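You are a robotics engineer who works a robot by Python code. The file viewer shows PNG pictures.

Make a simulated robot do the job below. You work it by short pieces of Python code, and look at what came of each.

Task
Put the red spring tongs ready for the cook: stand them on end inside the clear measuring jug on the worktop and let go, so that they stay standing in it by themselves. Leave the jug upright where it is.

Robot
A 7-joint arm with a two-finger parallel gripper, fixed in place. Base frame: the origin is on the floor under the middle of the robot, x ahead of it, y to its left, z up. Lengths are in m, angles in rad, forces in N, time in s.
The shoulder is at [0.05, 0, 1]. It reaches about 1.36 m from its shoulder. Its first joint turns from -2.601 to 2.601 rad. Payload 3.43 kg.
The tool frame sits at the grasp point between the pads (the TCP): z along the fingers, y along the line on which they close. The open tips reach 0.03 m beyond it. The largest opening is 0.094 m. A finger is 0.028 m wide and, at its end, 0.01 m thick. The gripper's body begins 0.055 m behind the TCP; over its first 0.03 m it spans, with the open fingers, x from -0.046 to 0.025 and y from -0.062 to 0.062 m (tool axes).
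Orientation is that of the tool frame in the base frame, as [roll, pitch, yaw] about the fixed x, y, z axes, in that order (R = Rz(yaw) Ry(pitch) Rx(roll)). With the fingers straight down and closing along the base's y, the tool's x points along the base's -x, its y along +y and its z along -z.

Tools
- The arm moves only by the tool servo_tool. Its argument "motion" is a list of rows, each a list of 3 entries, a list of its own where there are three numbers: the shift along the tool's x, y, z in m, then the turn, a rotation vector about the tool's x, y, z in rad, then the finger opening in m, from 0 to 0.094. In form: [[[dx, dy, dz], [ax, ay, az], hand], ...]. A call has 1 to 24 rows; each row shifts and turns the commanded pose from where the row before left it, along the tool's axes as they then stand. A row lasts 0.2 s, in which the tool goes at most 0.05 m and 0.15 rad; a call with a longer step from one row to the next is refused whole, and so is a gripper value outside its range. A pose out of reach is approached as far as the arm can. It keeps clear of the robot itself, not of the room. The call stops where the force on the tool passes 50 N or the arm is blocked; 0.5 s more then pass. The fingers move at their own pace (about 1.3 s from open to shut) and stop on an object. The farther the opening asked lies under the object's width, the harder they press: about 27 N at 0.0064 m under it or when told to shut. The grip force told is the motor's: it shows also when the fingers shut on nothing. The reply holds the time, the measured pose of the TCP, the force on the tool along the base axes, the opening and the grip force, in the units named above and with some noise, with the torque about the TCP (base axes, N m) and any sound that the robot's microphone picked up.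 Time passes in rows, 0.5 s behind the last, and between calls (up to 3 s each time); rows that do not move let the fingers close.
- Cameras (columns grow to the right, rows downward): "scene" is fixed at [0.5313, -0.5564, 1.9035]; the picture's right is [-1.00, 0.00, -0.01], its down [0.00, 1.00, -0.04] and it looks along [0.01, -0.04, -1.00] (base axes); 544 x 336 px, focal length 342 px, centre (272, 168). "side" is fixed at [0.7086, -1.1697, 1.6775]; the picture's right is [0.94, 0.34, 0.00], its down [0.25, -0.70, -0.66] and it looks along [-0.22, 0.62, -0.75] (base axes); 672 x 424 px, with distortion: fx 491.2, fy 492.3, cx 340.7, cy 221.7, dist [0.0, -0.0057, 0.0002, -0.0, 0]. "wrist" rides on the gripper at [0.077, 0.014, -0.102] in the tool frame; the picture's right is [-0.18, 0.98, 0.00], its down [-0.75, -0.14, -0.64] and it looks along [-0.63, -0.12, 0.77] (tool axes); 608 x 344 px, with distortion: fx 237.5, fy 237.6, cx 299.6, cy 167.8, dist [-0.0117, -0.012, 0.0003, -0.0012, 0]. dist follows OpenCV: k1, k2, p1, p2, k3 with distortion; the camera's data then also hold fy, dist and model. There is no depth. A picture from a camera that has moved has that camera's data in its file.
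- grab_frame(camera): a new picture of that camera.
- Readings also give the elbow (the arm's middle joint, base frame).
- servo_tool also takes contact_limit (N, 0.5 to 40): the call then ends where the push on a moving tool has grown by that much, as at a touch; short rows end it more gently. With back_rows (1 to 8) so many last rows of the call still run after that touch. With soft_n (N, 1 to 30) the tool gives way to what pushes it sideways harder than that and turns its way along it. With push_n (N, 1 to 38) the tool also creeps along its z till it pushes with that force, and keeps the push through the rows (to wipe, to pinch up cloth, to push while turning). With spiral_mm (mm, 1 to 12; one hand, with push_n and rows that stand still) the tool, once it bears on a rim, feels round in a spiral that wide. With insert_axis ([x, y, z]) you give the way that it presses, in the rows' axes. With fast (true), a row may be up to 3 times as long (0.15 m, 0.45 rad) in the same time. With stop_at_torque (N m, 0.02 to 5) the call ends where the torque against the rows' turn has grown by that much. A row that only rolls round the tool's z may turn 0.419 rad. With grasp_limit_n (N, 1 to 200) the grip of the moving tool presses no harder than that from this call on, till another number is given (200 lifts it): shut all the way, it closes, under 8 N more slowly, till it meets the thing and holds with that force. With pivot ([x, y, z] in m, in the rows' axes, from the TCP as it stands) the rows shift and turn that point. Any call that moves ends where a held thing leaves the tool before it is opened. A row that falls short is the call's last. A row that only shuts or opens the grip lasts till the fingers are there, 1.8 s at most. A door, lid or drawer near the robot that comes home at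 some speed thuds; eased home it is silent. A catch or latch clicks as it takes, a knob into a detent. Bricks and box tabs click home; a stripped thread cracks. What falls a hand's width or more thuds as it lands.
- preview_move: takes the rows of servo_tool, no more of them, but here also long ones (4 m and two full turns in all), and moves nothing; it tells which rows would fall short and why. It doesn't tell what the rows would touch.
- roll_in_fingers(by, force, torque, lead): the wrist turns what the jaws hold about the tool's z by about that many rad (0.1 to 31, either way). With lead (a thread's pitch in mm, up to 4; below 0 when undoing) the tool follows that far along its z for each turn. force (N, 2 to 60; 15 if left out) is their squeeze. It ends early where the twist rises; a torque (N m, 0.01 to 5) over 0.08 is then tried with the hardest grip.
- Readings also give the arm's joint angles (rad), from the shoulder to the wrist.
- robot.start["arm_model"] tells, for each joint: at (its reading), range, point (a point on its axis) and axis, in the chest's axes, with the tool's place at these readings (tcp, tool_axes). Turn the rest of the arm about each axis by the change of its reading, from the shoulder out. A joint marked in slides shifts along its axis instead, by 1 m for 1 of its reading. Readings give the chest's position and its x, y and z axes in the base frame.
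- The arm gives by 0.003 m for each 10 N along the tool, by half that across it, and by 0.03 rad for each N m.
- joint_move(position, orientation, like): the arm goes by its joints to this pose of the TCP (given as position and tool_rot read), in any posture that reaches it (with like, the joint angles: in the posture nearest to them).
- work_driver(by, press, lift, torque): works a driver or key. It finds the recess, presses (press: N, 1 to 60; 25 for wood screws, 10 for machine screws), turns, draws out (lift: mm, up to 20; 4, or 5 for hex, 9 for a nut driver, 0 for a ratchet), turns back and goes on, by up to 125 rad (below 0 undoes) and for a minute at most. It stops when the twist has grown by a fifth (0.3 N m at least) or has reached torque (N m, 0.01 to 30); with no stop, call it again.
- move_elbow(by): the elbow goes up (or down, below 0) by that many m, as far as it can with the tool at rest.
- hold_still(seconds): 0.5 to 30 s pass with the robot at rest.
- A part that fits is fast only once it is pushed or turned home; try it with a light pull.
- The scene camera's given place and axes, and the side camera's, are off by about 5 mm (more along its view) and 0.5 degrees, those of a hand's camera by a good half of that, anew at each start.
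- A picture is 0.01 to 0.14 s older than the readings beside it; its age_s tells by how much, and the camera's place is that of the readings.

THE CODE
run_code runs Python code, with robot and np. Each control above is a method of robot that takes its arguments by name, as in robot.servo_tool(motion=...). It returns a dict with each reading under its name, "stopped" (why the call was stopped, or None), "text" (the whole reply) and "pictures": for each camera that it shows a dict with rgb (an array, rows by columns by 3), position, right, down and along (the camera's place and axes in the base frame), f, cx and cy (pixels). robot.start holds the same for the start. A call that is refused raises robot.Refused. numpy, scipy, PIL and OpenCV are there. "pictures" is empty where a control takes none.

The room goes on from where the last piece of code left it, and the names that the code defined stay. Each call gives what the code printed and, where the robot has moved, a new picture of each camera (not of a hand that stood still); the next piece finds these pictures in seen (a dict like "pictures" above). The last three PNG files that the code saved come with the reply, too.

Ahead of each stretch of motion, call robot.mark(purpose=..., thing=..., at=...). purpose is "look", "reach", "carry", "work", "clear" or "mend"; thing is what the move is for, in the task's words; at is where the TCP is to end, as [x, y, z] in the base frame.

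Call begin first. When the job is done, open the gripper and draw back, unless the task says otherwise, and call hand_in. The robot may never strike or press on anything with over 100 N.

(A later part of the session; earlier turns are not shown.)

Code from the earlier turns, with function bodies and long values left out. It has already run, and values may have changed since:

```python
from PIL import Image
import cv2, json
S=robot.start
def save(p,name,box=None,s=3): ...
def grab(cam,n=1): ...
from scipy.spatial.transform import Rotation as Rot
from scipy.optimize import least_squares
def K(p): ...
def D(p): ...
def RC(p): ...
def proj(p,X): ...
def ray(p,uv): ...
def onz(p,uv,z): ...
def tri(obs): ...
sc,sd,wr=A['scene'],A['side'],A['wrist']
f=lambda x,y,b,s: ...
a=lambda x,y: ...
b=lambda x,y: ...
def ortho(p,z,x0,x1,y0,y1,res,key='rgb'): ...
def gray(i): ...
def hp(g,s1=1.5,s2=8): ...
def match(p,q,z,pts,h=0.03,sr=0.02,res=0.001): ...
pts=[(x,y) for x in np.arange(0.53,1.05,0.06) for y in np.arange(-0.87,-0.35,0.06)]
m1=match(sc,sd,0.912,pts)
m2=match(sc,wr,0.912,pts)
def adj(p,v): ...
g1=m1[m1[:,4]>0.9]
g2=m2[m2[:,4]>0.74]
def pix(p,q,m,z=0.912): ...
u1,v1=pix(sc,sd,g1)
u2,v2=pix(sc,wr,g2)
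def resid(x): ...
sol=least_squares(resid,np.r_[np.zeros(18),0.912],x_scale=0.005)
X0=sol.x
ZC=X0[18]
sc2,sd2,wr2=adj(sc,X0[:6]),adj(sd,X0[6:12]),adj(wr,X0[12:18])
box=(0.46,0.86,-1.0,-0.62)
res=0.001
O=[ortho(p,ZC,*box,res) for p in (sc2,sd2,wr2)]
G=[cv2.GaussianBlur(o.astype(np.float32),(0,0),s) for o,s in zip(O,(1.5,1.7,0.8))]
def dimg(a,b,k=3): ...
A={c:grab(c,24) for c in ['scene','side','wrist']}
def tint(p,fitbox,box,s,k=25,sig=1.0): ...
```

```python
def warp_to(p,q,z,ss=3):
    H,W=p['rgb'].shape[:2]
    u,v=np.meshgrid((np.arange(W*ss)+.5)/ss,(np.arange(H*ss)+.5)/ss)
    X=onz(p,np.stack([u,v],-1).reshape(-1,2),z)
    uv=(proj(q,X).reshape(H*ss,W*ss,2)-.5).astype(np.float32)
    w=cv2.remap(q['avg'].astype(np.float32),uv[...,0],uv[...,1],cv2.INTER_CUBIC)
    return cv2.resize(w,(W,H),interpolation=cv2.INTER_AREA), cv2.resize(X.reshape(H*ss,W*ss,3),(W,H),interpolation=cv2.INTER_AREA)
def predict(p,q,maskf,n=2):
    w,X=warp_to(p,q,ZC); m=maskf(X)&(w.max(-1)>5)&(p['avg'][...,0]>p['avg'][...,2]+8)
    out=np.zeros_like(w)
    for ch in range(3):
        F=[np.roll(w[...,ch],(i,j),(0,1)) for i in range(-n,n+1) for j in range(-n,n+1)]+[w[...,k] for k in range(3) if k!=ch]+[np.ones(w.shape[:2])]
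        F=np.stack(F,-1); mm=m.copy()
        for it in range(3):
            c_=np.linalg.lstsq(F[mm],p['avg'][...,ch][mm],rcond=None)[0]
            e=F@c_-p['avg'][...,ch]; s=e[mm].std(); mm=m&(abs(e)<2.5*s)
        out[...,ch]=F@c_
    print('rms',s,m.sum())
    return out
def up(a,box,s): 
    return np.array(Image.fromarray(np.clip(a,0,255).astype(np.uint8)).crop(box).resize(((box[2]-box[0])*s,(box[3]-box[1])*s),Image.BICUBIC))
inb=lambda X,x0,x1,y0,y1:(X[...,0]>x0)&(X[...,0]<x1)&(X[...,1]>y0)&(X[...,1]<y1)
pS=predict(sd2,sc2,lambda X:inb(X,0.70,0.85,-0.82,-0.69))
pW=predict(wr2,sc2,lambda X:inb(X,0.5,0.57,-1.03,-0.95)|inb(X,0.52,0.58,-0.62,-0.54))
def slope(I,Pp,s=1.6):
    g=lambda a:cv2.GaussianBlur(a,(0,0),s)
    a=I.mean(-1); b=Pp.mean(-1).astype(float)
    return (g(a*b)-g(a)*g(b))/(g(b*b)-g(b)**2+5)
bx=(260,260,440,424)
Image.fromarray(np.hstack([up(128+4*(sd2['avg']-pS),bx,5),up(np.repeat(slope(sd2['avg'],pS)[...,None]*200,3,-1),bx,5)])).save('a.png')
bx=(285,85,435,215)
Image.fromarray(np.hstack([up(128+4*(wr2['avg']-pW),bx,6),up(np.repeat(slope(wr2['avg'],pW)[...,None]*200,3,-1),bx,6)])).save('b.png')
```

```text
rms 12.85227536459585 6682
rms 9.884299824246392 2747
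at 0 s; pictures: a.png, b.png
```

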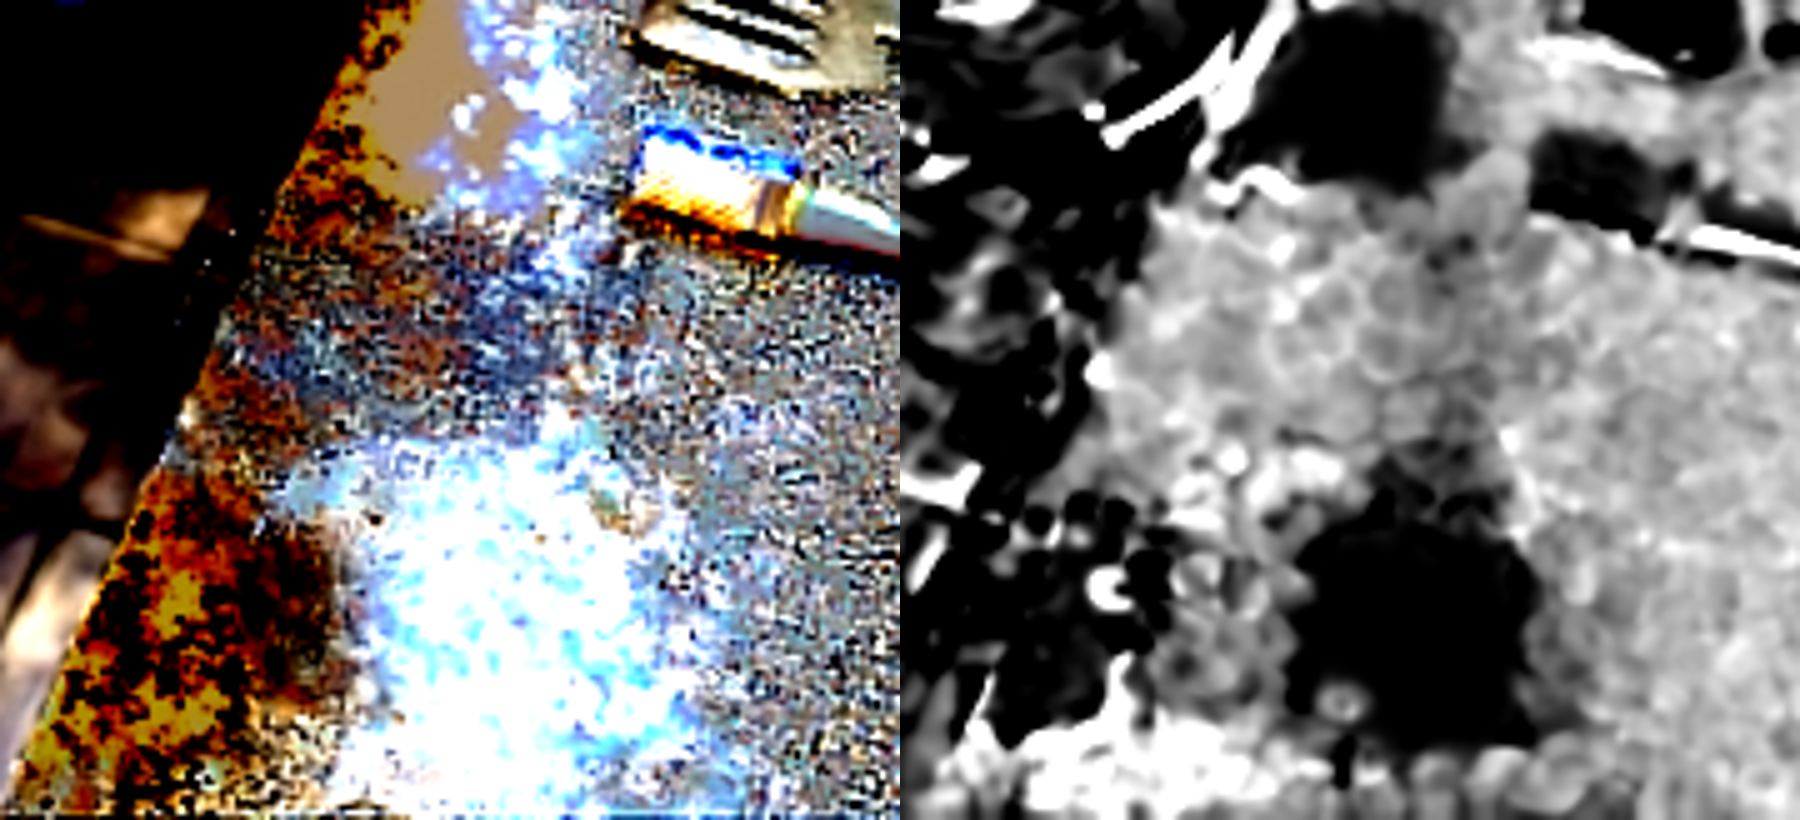

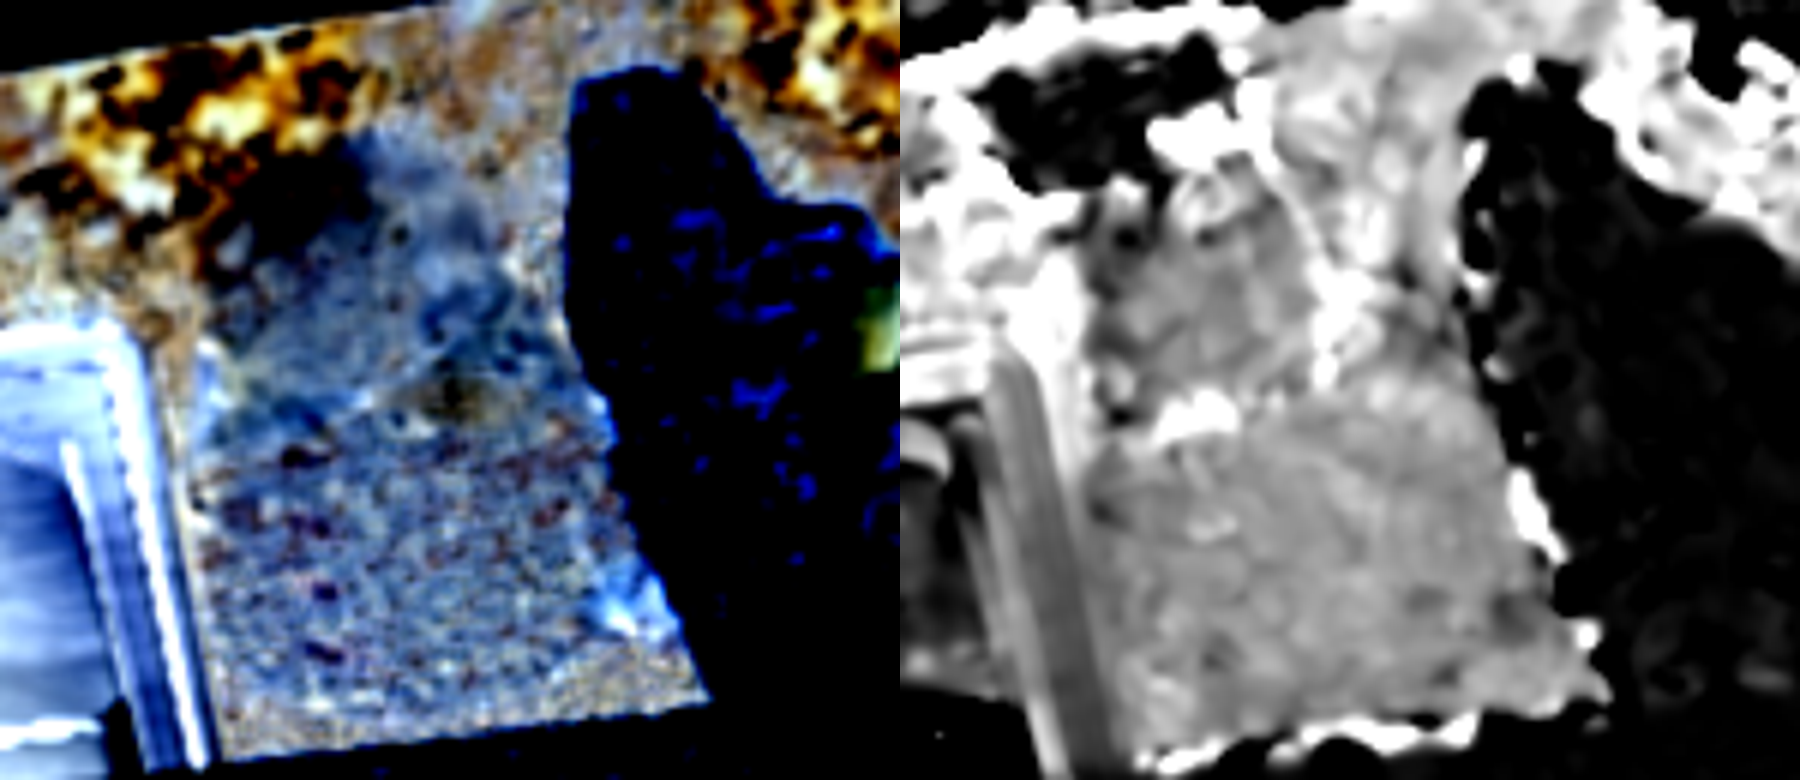

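```python
rw=np.array([(195,520),(215,620),(260,680),(350,705),(450,700),(560,660),(230,450),(330,405),(420,385),(520,395)])/6+[285,85]
rs=np.array([(297,228),(257,256),(220,297),(178,382)])/7+[270,270]
def rimres(x,obs):
    r=[]
    for p,uv in obs:
        X=onz(p,uv,x[2]); r.append(np.linalg.norm(X[:,:2]-x[:2],axis=1)-x[3])
    return np.concatenate(r)
s=least_squares(rimres,[0.585,-0.85,1.04,0.058],args=([(wr2,rw),(sd2,rs)],)); print(s.x,s.fun); J=s.x
def circ(c,z,r,n=60):
    t=np.linspace(0,2*np.pi,n); return np.c_[c[0]+r*np.cos(t),c[1]+r*np.sin(t),np.full(n,z)]
def overlay(p,box,s,curves,img=None,r=1):
    im=up(p['rgb'] if img is None else img,box,s).copy()
    cols=[(255,0,255),(0,0,255),(0,160,0),(0,200,200),(255,0,0)]
    for i,cv in enumerate(curves):
        for u in (proj(p,np.atleast_2d(cv))-box[:2])*s: cv2.circle(im,(int(u[0]),int(u[1])),r,cols[i%5],-1)
    return im
cs=[circ(J,J[2],J[3]),circ(J,ZC,0.045)]
Image.fromarray(overlay(sc2,(200,30,300,130),6,cs)).save('a.png')
Image.fromarray(overlay(sd2,(260,260,440,424),4,cs)).save('b.png')
Image.fromarray(overlay(wr2,(285,85,435,215),5,cs)).save('c.png')
print('pivot top',tri([(sc2,a(764,857)),(sd2,b(400,125)),(wr2,(280+1069/4,40+175/4))]))
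print('ring',tri([(sc2,a(790,859)),(sd2,b(379,133)),(wr2,(280+1060/4,40+133/4))]))
print('tip1',tri([(sc2,a(313,774)),(sd2,b(767,288))]))
print('tip2',tri([(sc2,a(305,893)),(sd2,b(787,214))]))
print('spatula corner',onz(sc2,[a(660,780),a(645,792),a(600,792),a(662,700)],ZC+0.005))
```

```text
[ 0.5799 -0.8501  1.058   0.0553] [ 0.0014 -0.0027  0.0005 -0.0009 -0.0007  0.002   0.0041 -0.0007 -0.0013 -0.0016  0.0011  0.0006 -0.0004 -0.0014]
pivot top (array([ 0.5382, -0.505 ,  0.9398]), [array([-0.1,  0.1]), array([-0.4,  0.2]), array([0.1, 0.2])])
ring (array([ 0.524 , -0.5039,  0.9264]), [array([-0.4, -0.1]), array([-0.1, -0.1]), array([ 0.4, -0.5])])
tip1 (array([ 0.7951, -0.5516,  0.9315]), [array([ 0.2, -0. ]), array([ 0.3, -0. ])])
tip2 (array([ 0.7995, -0.4837,  0.9284]), [array([ 0.2, -0. ]), array([ 0.3, -0. ])])
spatula corner [[ 0.5982 -0.5484  0.9166]
 [ 0.6069 -0.5414  0.9166]
 [ 0.633  -0.5414  0.9166]
 [ 0.5973 -0.5947  0.9166]]
at 0 s; pictures: a.png, b.png, c.png
```

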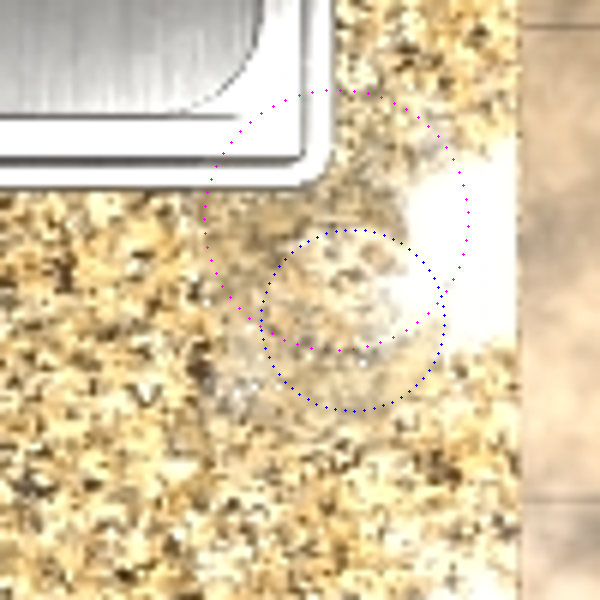

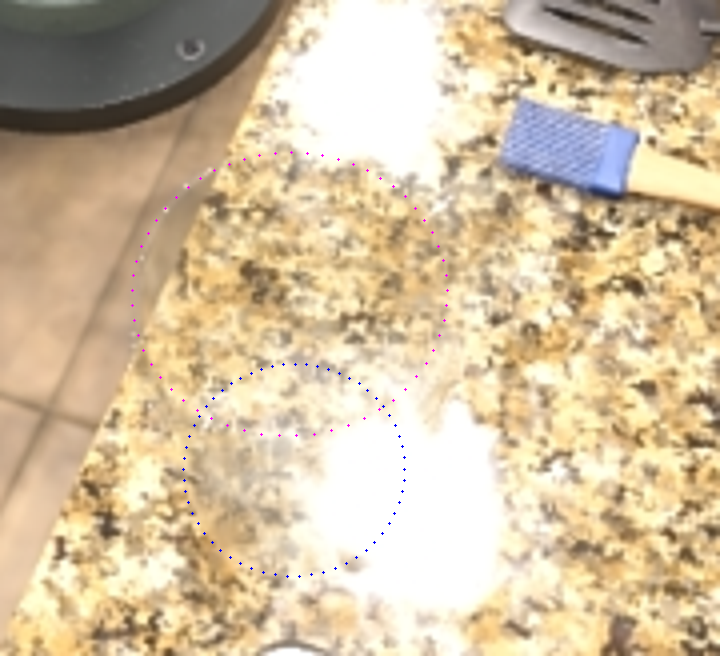

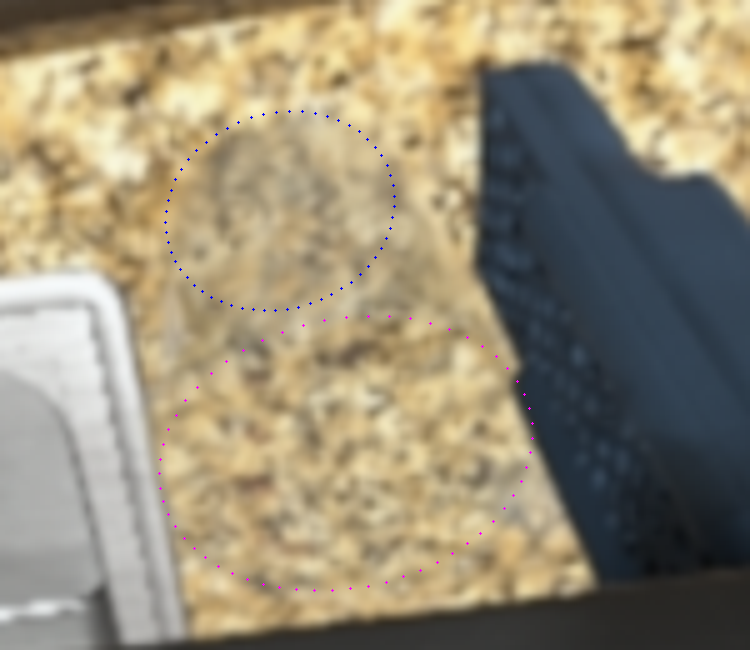

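```python
from scipy.spatial.transform import Slerp
from scipy.interpolate import CubicSpline
def Rz(a): return Rot.from_euler('z',a)
def Ry(a): return Rot.from_euler('y',a)
RD=Rot.from_matrix(np.diag([-1.,1,-1]))
last=S
def pose(r=None):
    r=r or last
    return np.array(r['position']),Rot.from_euler('xyz',r['tool_rot'])
def rows_from(ps,Rs,hs):
    out=[]
    for i in range(1,len(ps)):
        d=Rs[i-1].inv().apply(ps[i]-ps[i-1]); w=(Rs[i-1].inv()*Rs[i]).as_rotvec()
        out.append([d.round(6).tolist(),w.round(6).tolist(),float(round(hs[i] if np.ndim(hs) else hs,4))])
    return out
def ease(n,k=0.25):
    t=(np.arange(n)+.5)/n; v=np.minimum(1,np.minimum(t,1-t)/k); v=np.sin(v*np.pi/2)
    return np.r_[0,np.cumsum(v)/v.sum()].clip(0,1)
def line(p0,R0,p1,R1,n,h0,h1=None):
    s=ease(n); sl=Slerp([0,1],Rot.concatenate([R0,R1]))
    h1=h0 if h1 is None else h1
    return rows_from([p0+(np.array(p1)-p0)*t for t in s],[sl(t) for t in s],h0+(h1-h0)*s)
def chk(rows): print(len(rows),'rows; max step',max(np.linalg.norm(r[0]) for r in rows).round(4),'max turn',max(np.linalg.norm(r[1]) for r in rows).round(3))
AL=np.radians(40); yaw=np.radians(-2.8)
Rg=Rz(yaw)*Ry(-AL)*RD
print(Rg.as_matrix())
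pg=np.array([0.581,-0.507,0.948]); ppre=pg+[-0.03,0.0015,0.06]
Rj=Rz(np.pi/2)*Ry(np.radians(77.5)-AL)*RD
print(Rj.as_matrix())
tip_t=Rg.inv().apply(np.array([0.80,-0.518,0.929])-pg); print(tip_t)
pj_hi=np.array([J[0],J[1],J[2]+0.03])-Rj.apply(tip_t); pj_lo=np.array([J[0],J[1],ZC+0.005])-Rj.apply(tip_t); print(pj_hi,pj_lo)
p0,R0=pose()
rows=rows_from([p0,ppre,pg,pg+[0,0,0.08],pj_hi,pj_lo],[R0,Rg,Rg,Rg,Rj,Rj],0.046)
print(robot.preview_move(motion=rows)['text'])
rows=line(p0,R0,ppre,Rg,12,0.094,0.046); chk(rows)
print(robot.preview_move(motion=rows)['text'])
save(sd2,'a.png',(90,170,240,320),6); save(sc2,'b.png',(305,0,385,60),10)
```

```text
[[-0.7651  0.0488  0.642 ]
 [ 0.0374  0.9988 -0.0314]
 [-0.6428  0.     -0.766 ]]
[[-0.     -1.     -0.    ]
 [-0.7934  0.     -0.6088]
 [ 0.6088  0.     -0.7934]]
[-0.1558 -0.0003  0.1555]
[ 0.5796 -0.879   1.3062] [ 0.5796 -0.879   1.1348]
every row is in reach
12 rows; max step 0.0477 max turn 0.071
every row is in reach
at 0 s; pictures: scene, wrist, side, a.png, b.png
```

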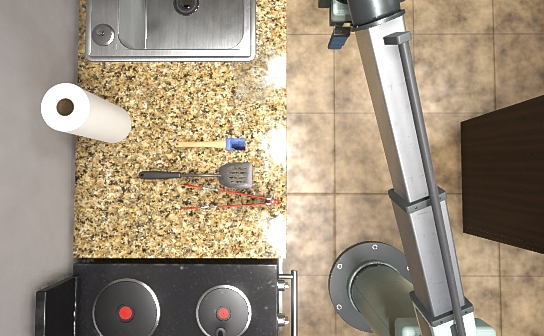

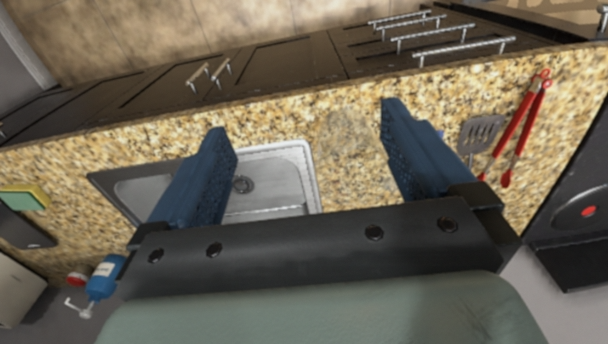

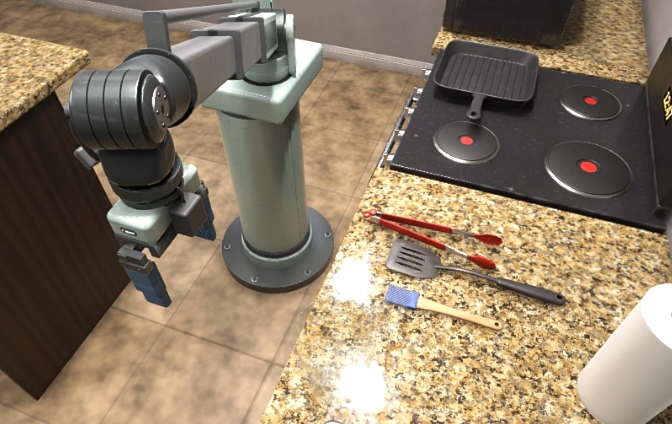

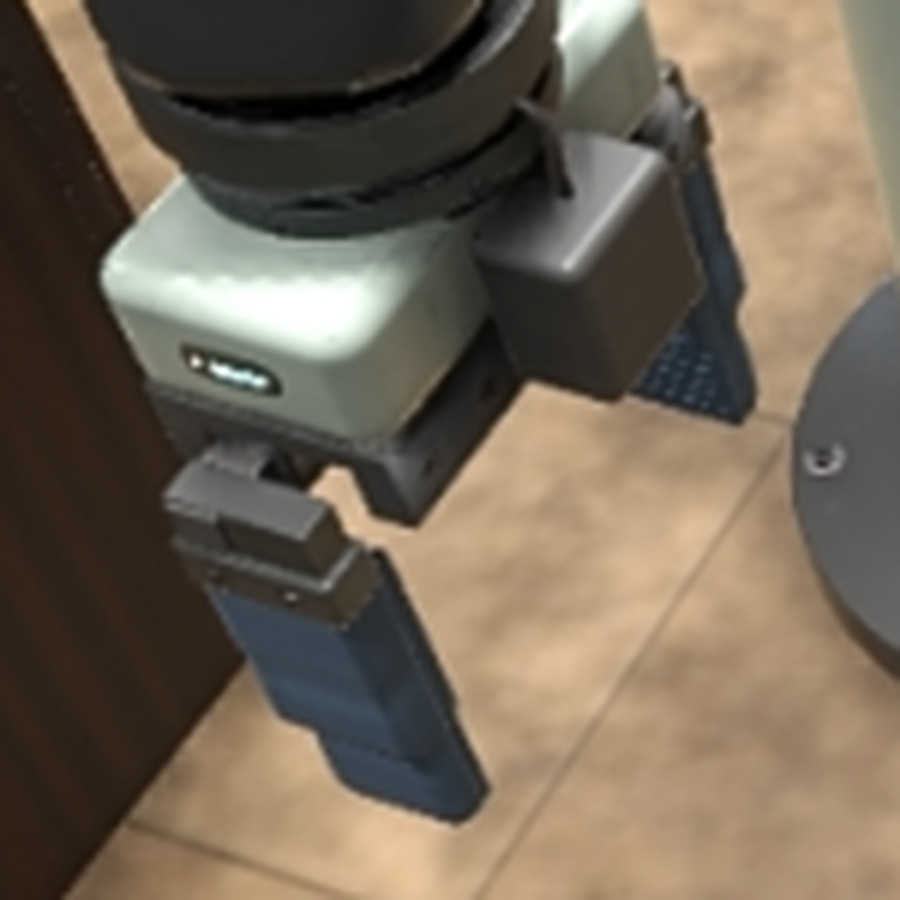

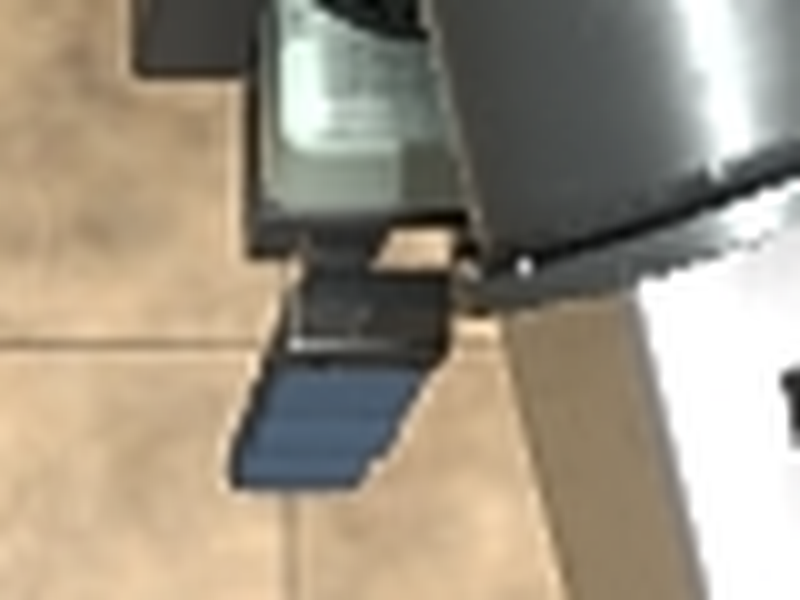

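```python
robot.mark(purpose="reach",thing="red spring tongs",at=pg.tolist())
rows=line(p0,R0,ppre,Rg,13,0.094,0.046); chk(rows)
last=robot.servo_tool(motion=rows); print(last['text'])
pc,Rc=ppre.copy(),Rg
B={c:grab(c,4) for c in ['scene','side','wrist']}; rB=last
save(B['wrist'],'a.png',None,2); save(B['side'],'b.png',(300,120,540,300),5); save(B['scene'],'c.png',(170,140,330,260),6)
```

```text
13 rows; max step 0.0441 max turn 0.065
t: 3.1
position: [0.55, -0.5052, 1.0079]
tool_rot: [3.136, 0.699, 3.091]
force: [-0.5, 1.0, 0.6]
moment: [0.01, -0.03, -0.01]
finger_gap: 0.0469
grasp_force: 0.1
joint angles: [0.932, 1.826, 0.056, 0.089, 0.534, -1.37, -0.867]
elbow: [0.3636, -0.4241, 1.1389]
joints allow a turn about the tool's z of: [3.84, -2.094]
chest position: [0.0009, 0.0002, 1.0003]
chest axes: [[1.0, 0.0, 0.0], [0.0, 1.0, 0.0], [0.0, 0.0, 1.0]]
at 3 s; pictures: scene, wrist, side, a.png, b.png, c.png
```

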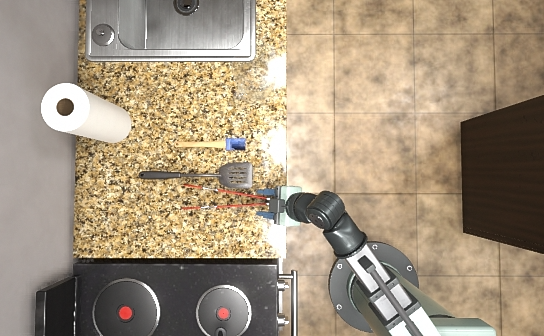

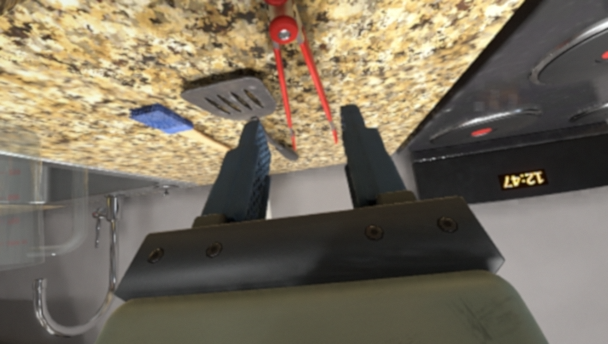

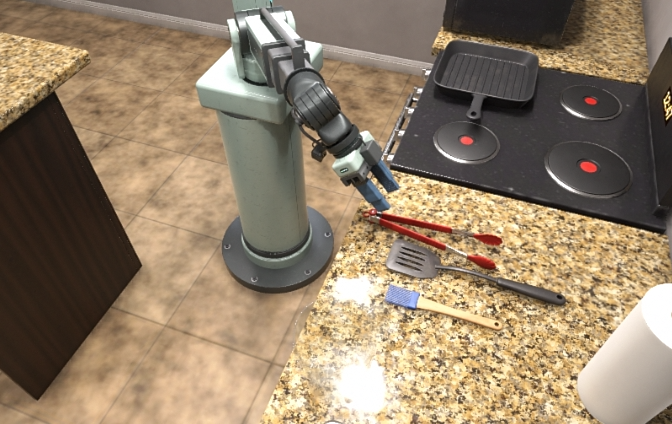

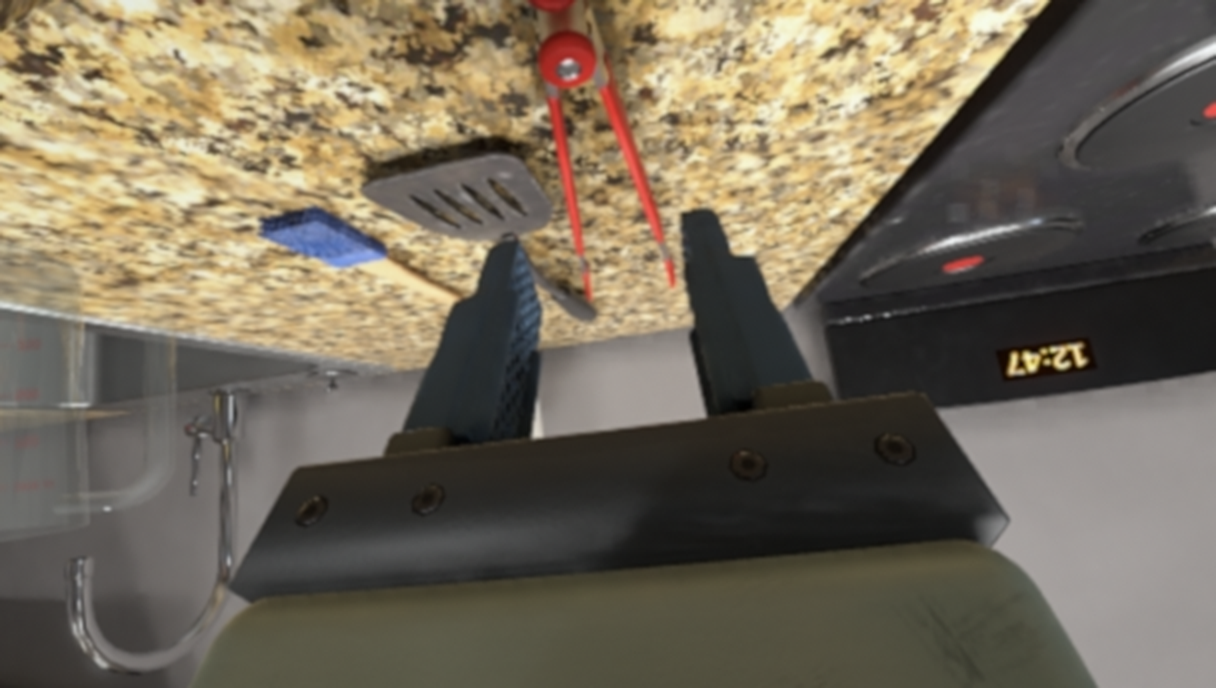

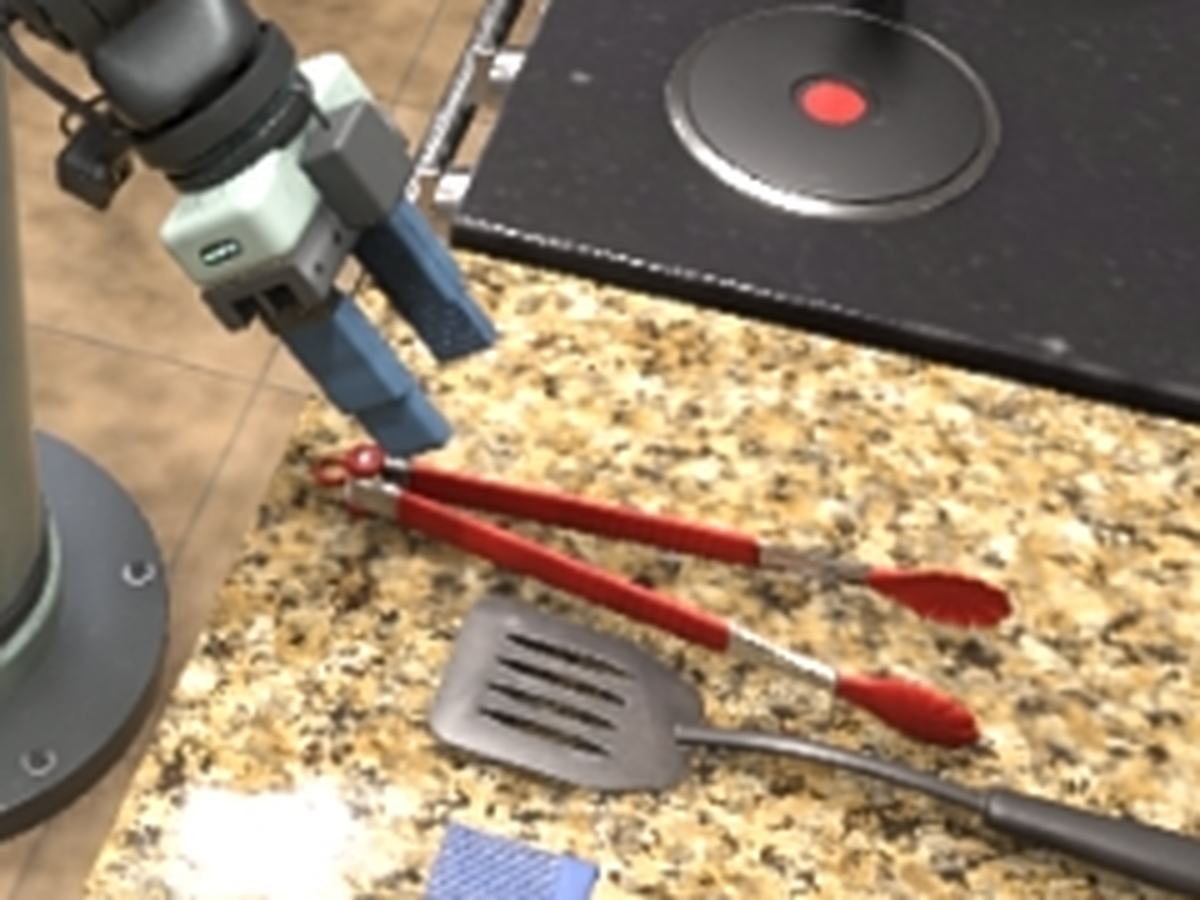

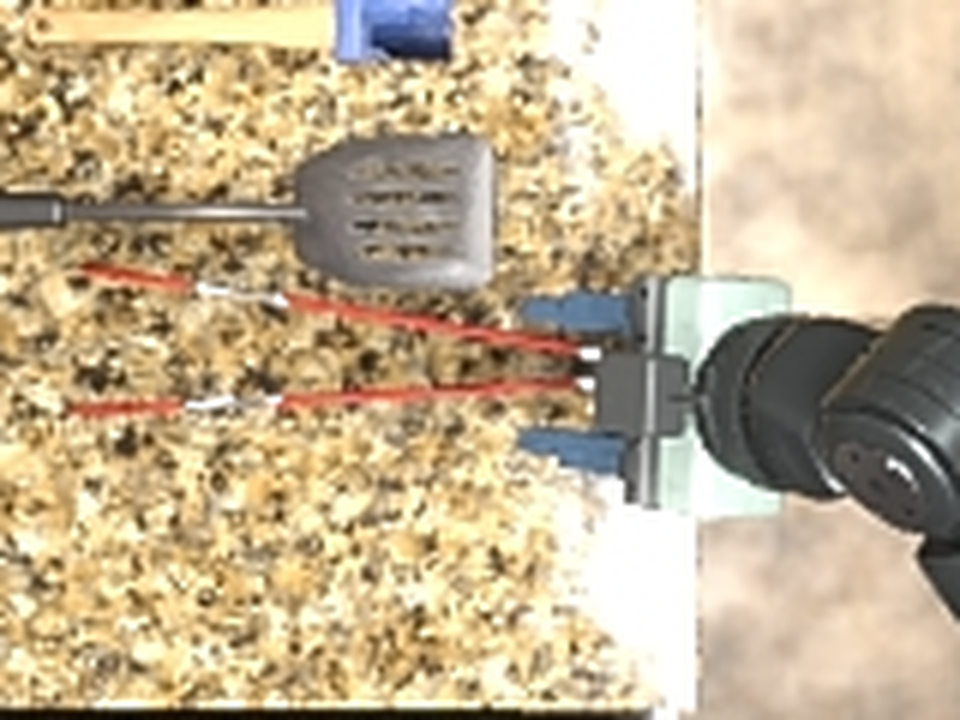

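```python
wB=B['wrist']
pts=[(x,y) for x in np.arange(0.55,0.75,0.04) for y in np.arange(-0.76,-0.36,0.04)]
m3=match(sd2,wB,ZC,pts,h=0.02,sr=0.02); print(m3[m3[:,4]>0.7])
g3=m3[m3[:,4]>0.8]; u3,v3=pix(sd2,wB,g3,ZC)
def wadj(p,r,v):
    R=Rot.from_euler('xyz',r['tool_rot']); return adj(p,np.r_[R.apply(v[:3]),R.apply(v[3:6])])
def T(r,x): p,R=pose(r); return p+R.apply(x)
piv=[a(764,857),(300+366/5,120+459/5),(280+1069/4,40+175/4),(569/2,70/2)]
def resid2(x):
    a_,b_,c_,d_=adj(sc,x[0:6]),adj(sd,x[6:12]),adj(wadj(wr,S,x[12:18]),x[22:28]),adj(wadj(wB,rB,x[12:18]),x[28:34]); z=x[18]
    r=[((onz(a_,u1,z)-onz(b_,v1,z))[:,:2]/0.0003).ravel(),((onz(a_,u2,z)-onz(c_,v2,z))[:,:2]/0.0004).ravel(),((onz(b_,u3,z)-onz(d_,v3,z))[:,:2]/0.0004).ravel()]
    for p,uv in zip((a_,b_,c_,d_),piv): r.append((proj(p,x[19:22])-uv)/0.4)
    s=np.r_[[.004,.004,.007],[.006]*3,[.005]*3,[.006]*3,[.0025]*3,[.004]*3]
    r.append(x[:18]/s); r.append(x[22:34]/np.tile([.0005]*3+[.002]*3,2))
    return np.concatenate(r)
sol=least_squares(resid2,np.r_[np.zeros(18),0.912,0.538,-0.505,0.94,np.zeros(12)],x_scale=0.005); X1=sol.x; print(X1,sol.cost); print(np.sqrt(np.diag(np.linalg.inv(sol.jac.T@sol.jac)))[18:22])
sc3,sd3,wB3=adj(B['scene'],X1[:6]),adj(B['side'],X1[6:12]),adj(wadj(wB,rB,X1[12:18]),X1[28:34])
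tips=T(rB,[[sx*0.014,sy*0.0235,0.03] for sx in(-1,1) for sy in(-1,1)])
Image.fromarray(overlay(wB3,(0,0,420,300),3,[circ(J,J[2],J[3]),circ(J,ZC,0.045),tips],r=2)).save('a.png')
Image.fromarray(overlay(sd3,(340,160,440,240),8,[tips],r=3)).save('b.png')
Image.fromarray(overlay(sc3,(230,175,300,230),10,[tips],r=3)).save('c.png')
print('arms',onz(wB3,np.array([(558,130),(620,130),(566,170),(636,170),(578,240),(660,240)])/2,0.935))
```

```text
[[ 0.55   -0.56   -0.0016 -0.0006  0.7786]
 [ 0.59   -0.76   -0.0022  0.001   0.8503]
 [ 0.59   -0.72   -0.0023  0.0006  0.8591]
 [ 0.59   -0.68   -0.0019  0.0003  0.7951]
 [ 0.59   -0.64   -0.0021 -0.0002  0.813 ]
 [ 0.63   -0.76   -0.0023  0.0006  0.7797]
 [ 0.63   -0.72   -0.0022 -0.0008  0.7204]
 [ 0.63   -0.56    0.0139 -0.0128  0.7996]
 [ 0.63   -0.44   -0.0013 -0.0008  0.9796]
 [ 0.63   -0.4    -0.0012 -0.0007  0.9773]
 [ 0.67   -0.76   -0.0026  0.001   0.9097]
 [ 0.67   -0.72   -0.0025  0.0002  0.867 ]
 [ 0.67   -0.44   -0.0012 -0.0008  0.9651]
 [ 0.67   -0.4    -0.001  -0.0007  0.9836]
 [ 0.71   -0.76   -0.0023  0.0004  0.8066]
 [ 0.71   -0.72   -0.002  -0.0002  0.8331]
 [ 0.71   -0.44   -0.001  -0.001   0.7476]
 [ 0.71   -0.4    -0.0008 -0.0006  0.9556]]
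[ 0.0009 -0.0021  0.0049  0.0001  0.0012  0.0028 -0.0004 -0.0006 -0.0015  0.0011  0.0008  0.0008 -0.0001  0.001   0.0013  0.0001  0.0023 -0.0013  0.91
  0.5387 -0.5044  0.9392 -0.0001  0.     -0.     -0.0002  0.001  -0.0008  0.0001  0.      0.     -0.0006 -0.0004  0.0009] 12.327007098341955
[0.0018 0.0014 0.0021 0.0018]
arms [[ 0.5696 -0.5156  0.935 ]
 [ 0.5774 -0.4951  0.935 ]
 [ 0.5955 -0.5195  0.935 ]
 [ 0.6067 -0.4927  0.935 ]
 [ 0.6672 -0.5316  0.935 ]
 [ 0.6898 -0.488   0.935 ]]
at 3 s; pictures: a.png, b.png, c.png
```

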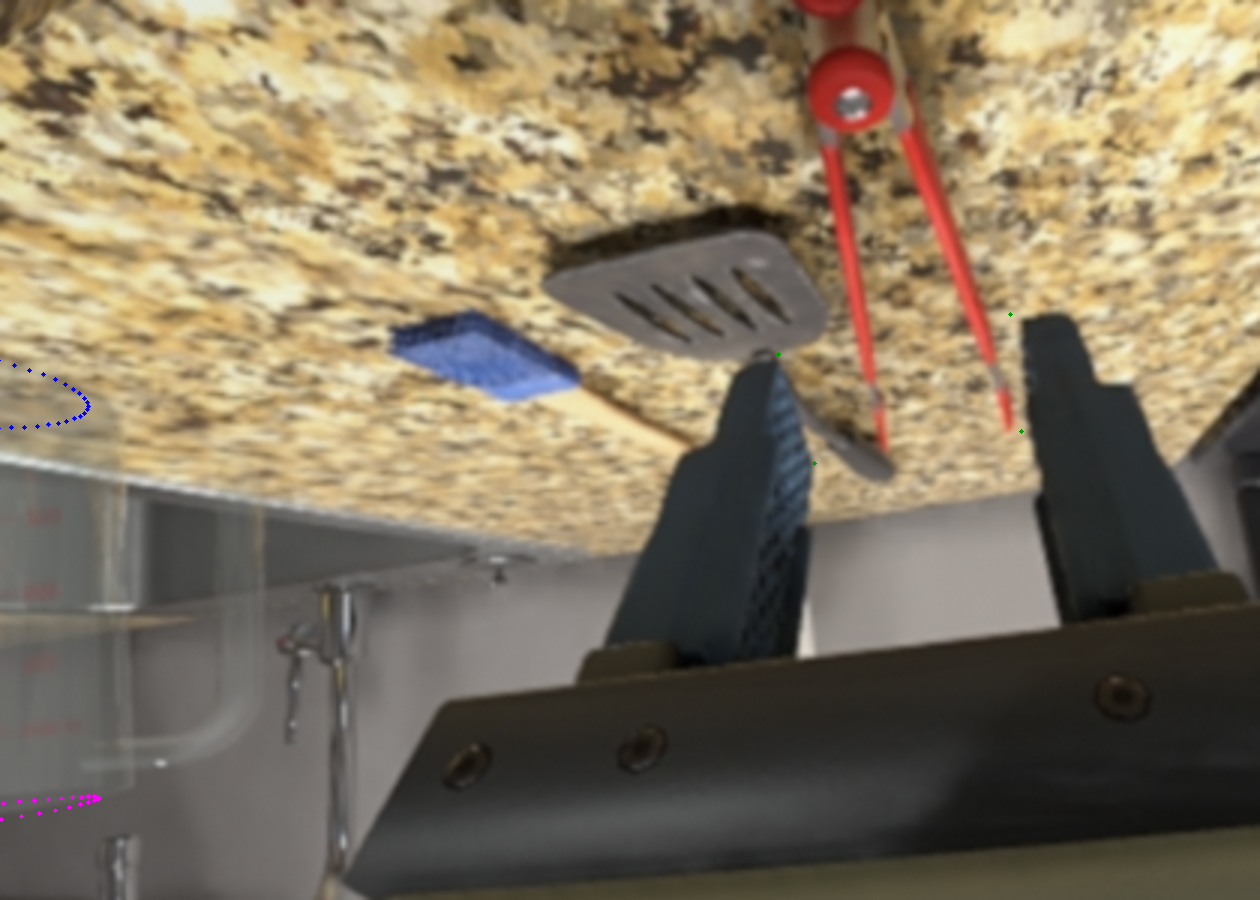

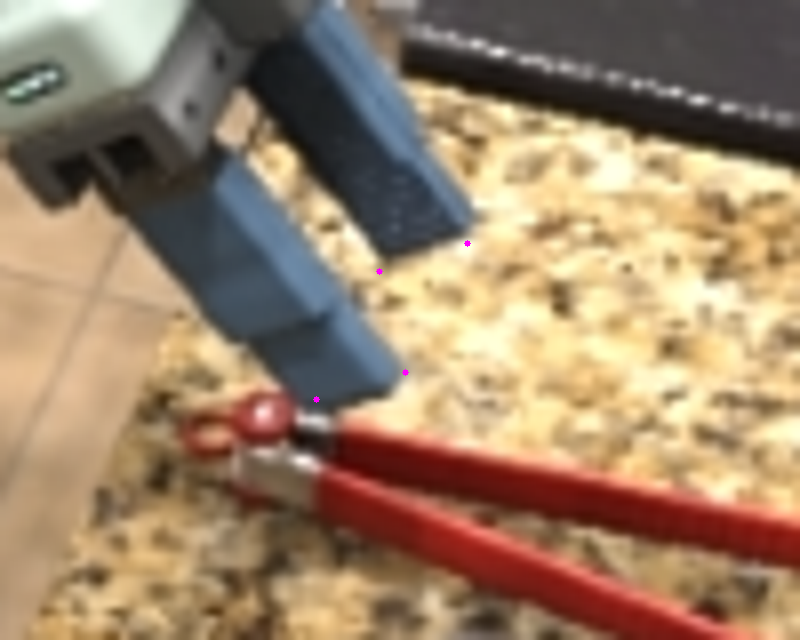

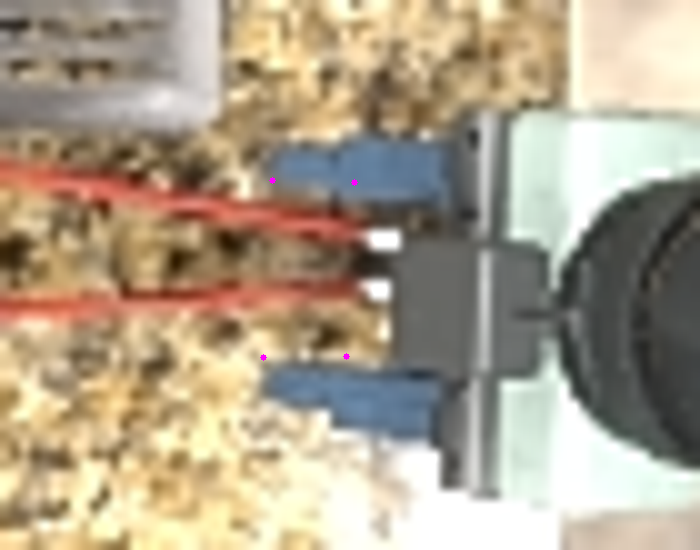

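```python
ZC=0.910
pg=np.array([0.581,-0.5063,0.9460])
robot.mark(purpose="reach",thing="red spring tongs",at=pg.tolist())
p0,_=pose()
rows=line(p0,Rg,pg,Rg,5,0.046)+[[[0,0,0],[0,0,0],0.0]]; chk(rows)
last=robot.servo_tool(motion=rows); print(last['text'])
C={c:grab(c,3) for c in ['scene','side','wrist']}; rC=last
save(C['wrist'],'a.png',None,2); save(C['side'],'b.png',(300,120,540,300),5); save(C['scene'],'c.png',(170,140,330,260),6)
```

```text
6 rows; max step 0.0166 max turn 0.0
t: 5.7
position: [0.5819, -0.5061, 0.9473]
tool_rot: [3.135, 0.697, 3.091]
force: [-1.0, 0.5, -0.4]
moment: [-0.05, -0.02, -0.02]
finger_gap: 0.0135
grasp_force: 27.8
joint angles: [0.894, 1.726, 0.059, 0.093, 0.531, -1.267, -0.887]
elbow: [0.3883, -0.4249, 1.0861]
joints allow a turn about the tool's z of: [3.84, -2.094]
chest position: [0.0009, 0.0002, 1.0003]
chest axes: [[1.0, 0.0, 0.0], [0.0, 1.0, 0.0], [0.0, 0.0, 1.0]]
at 6 s; pictures: scene, wrist, side, a.png, b.png, c.png
```

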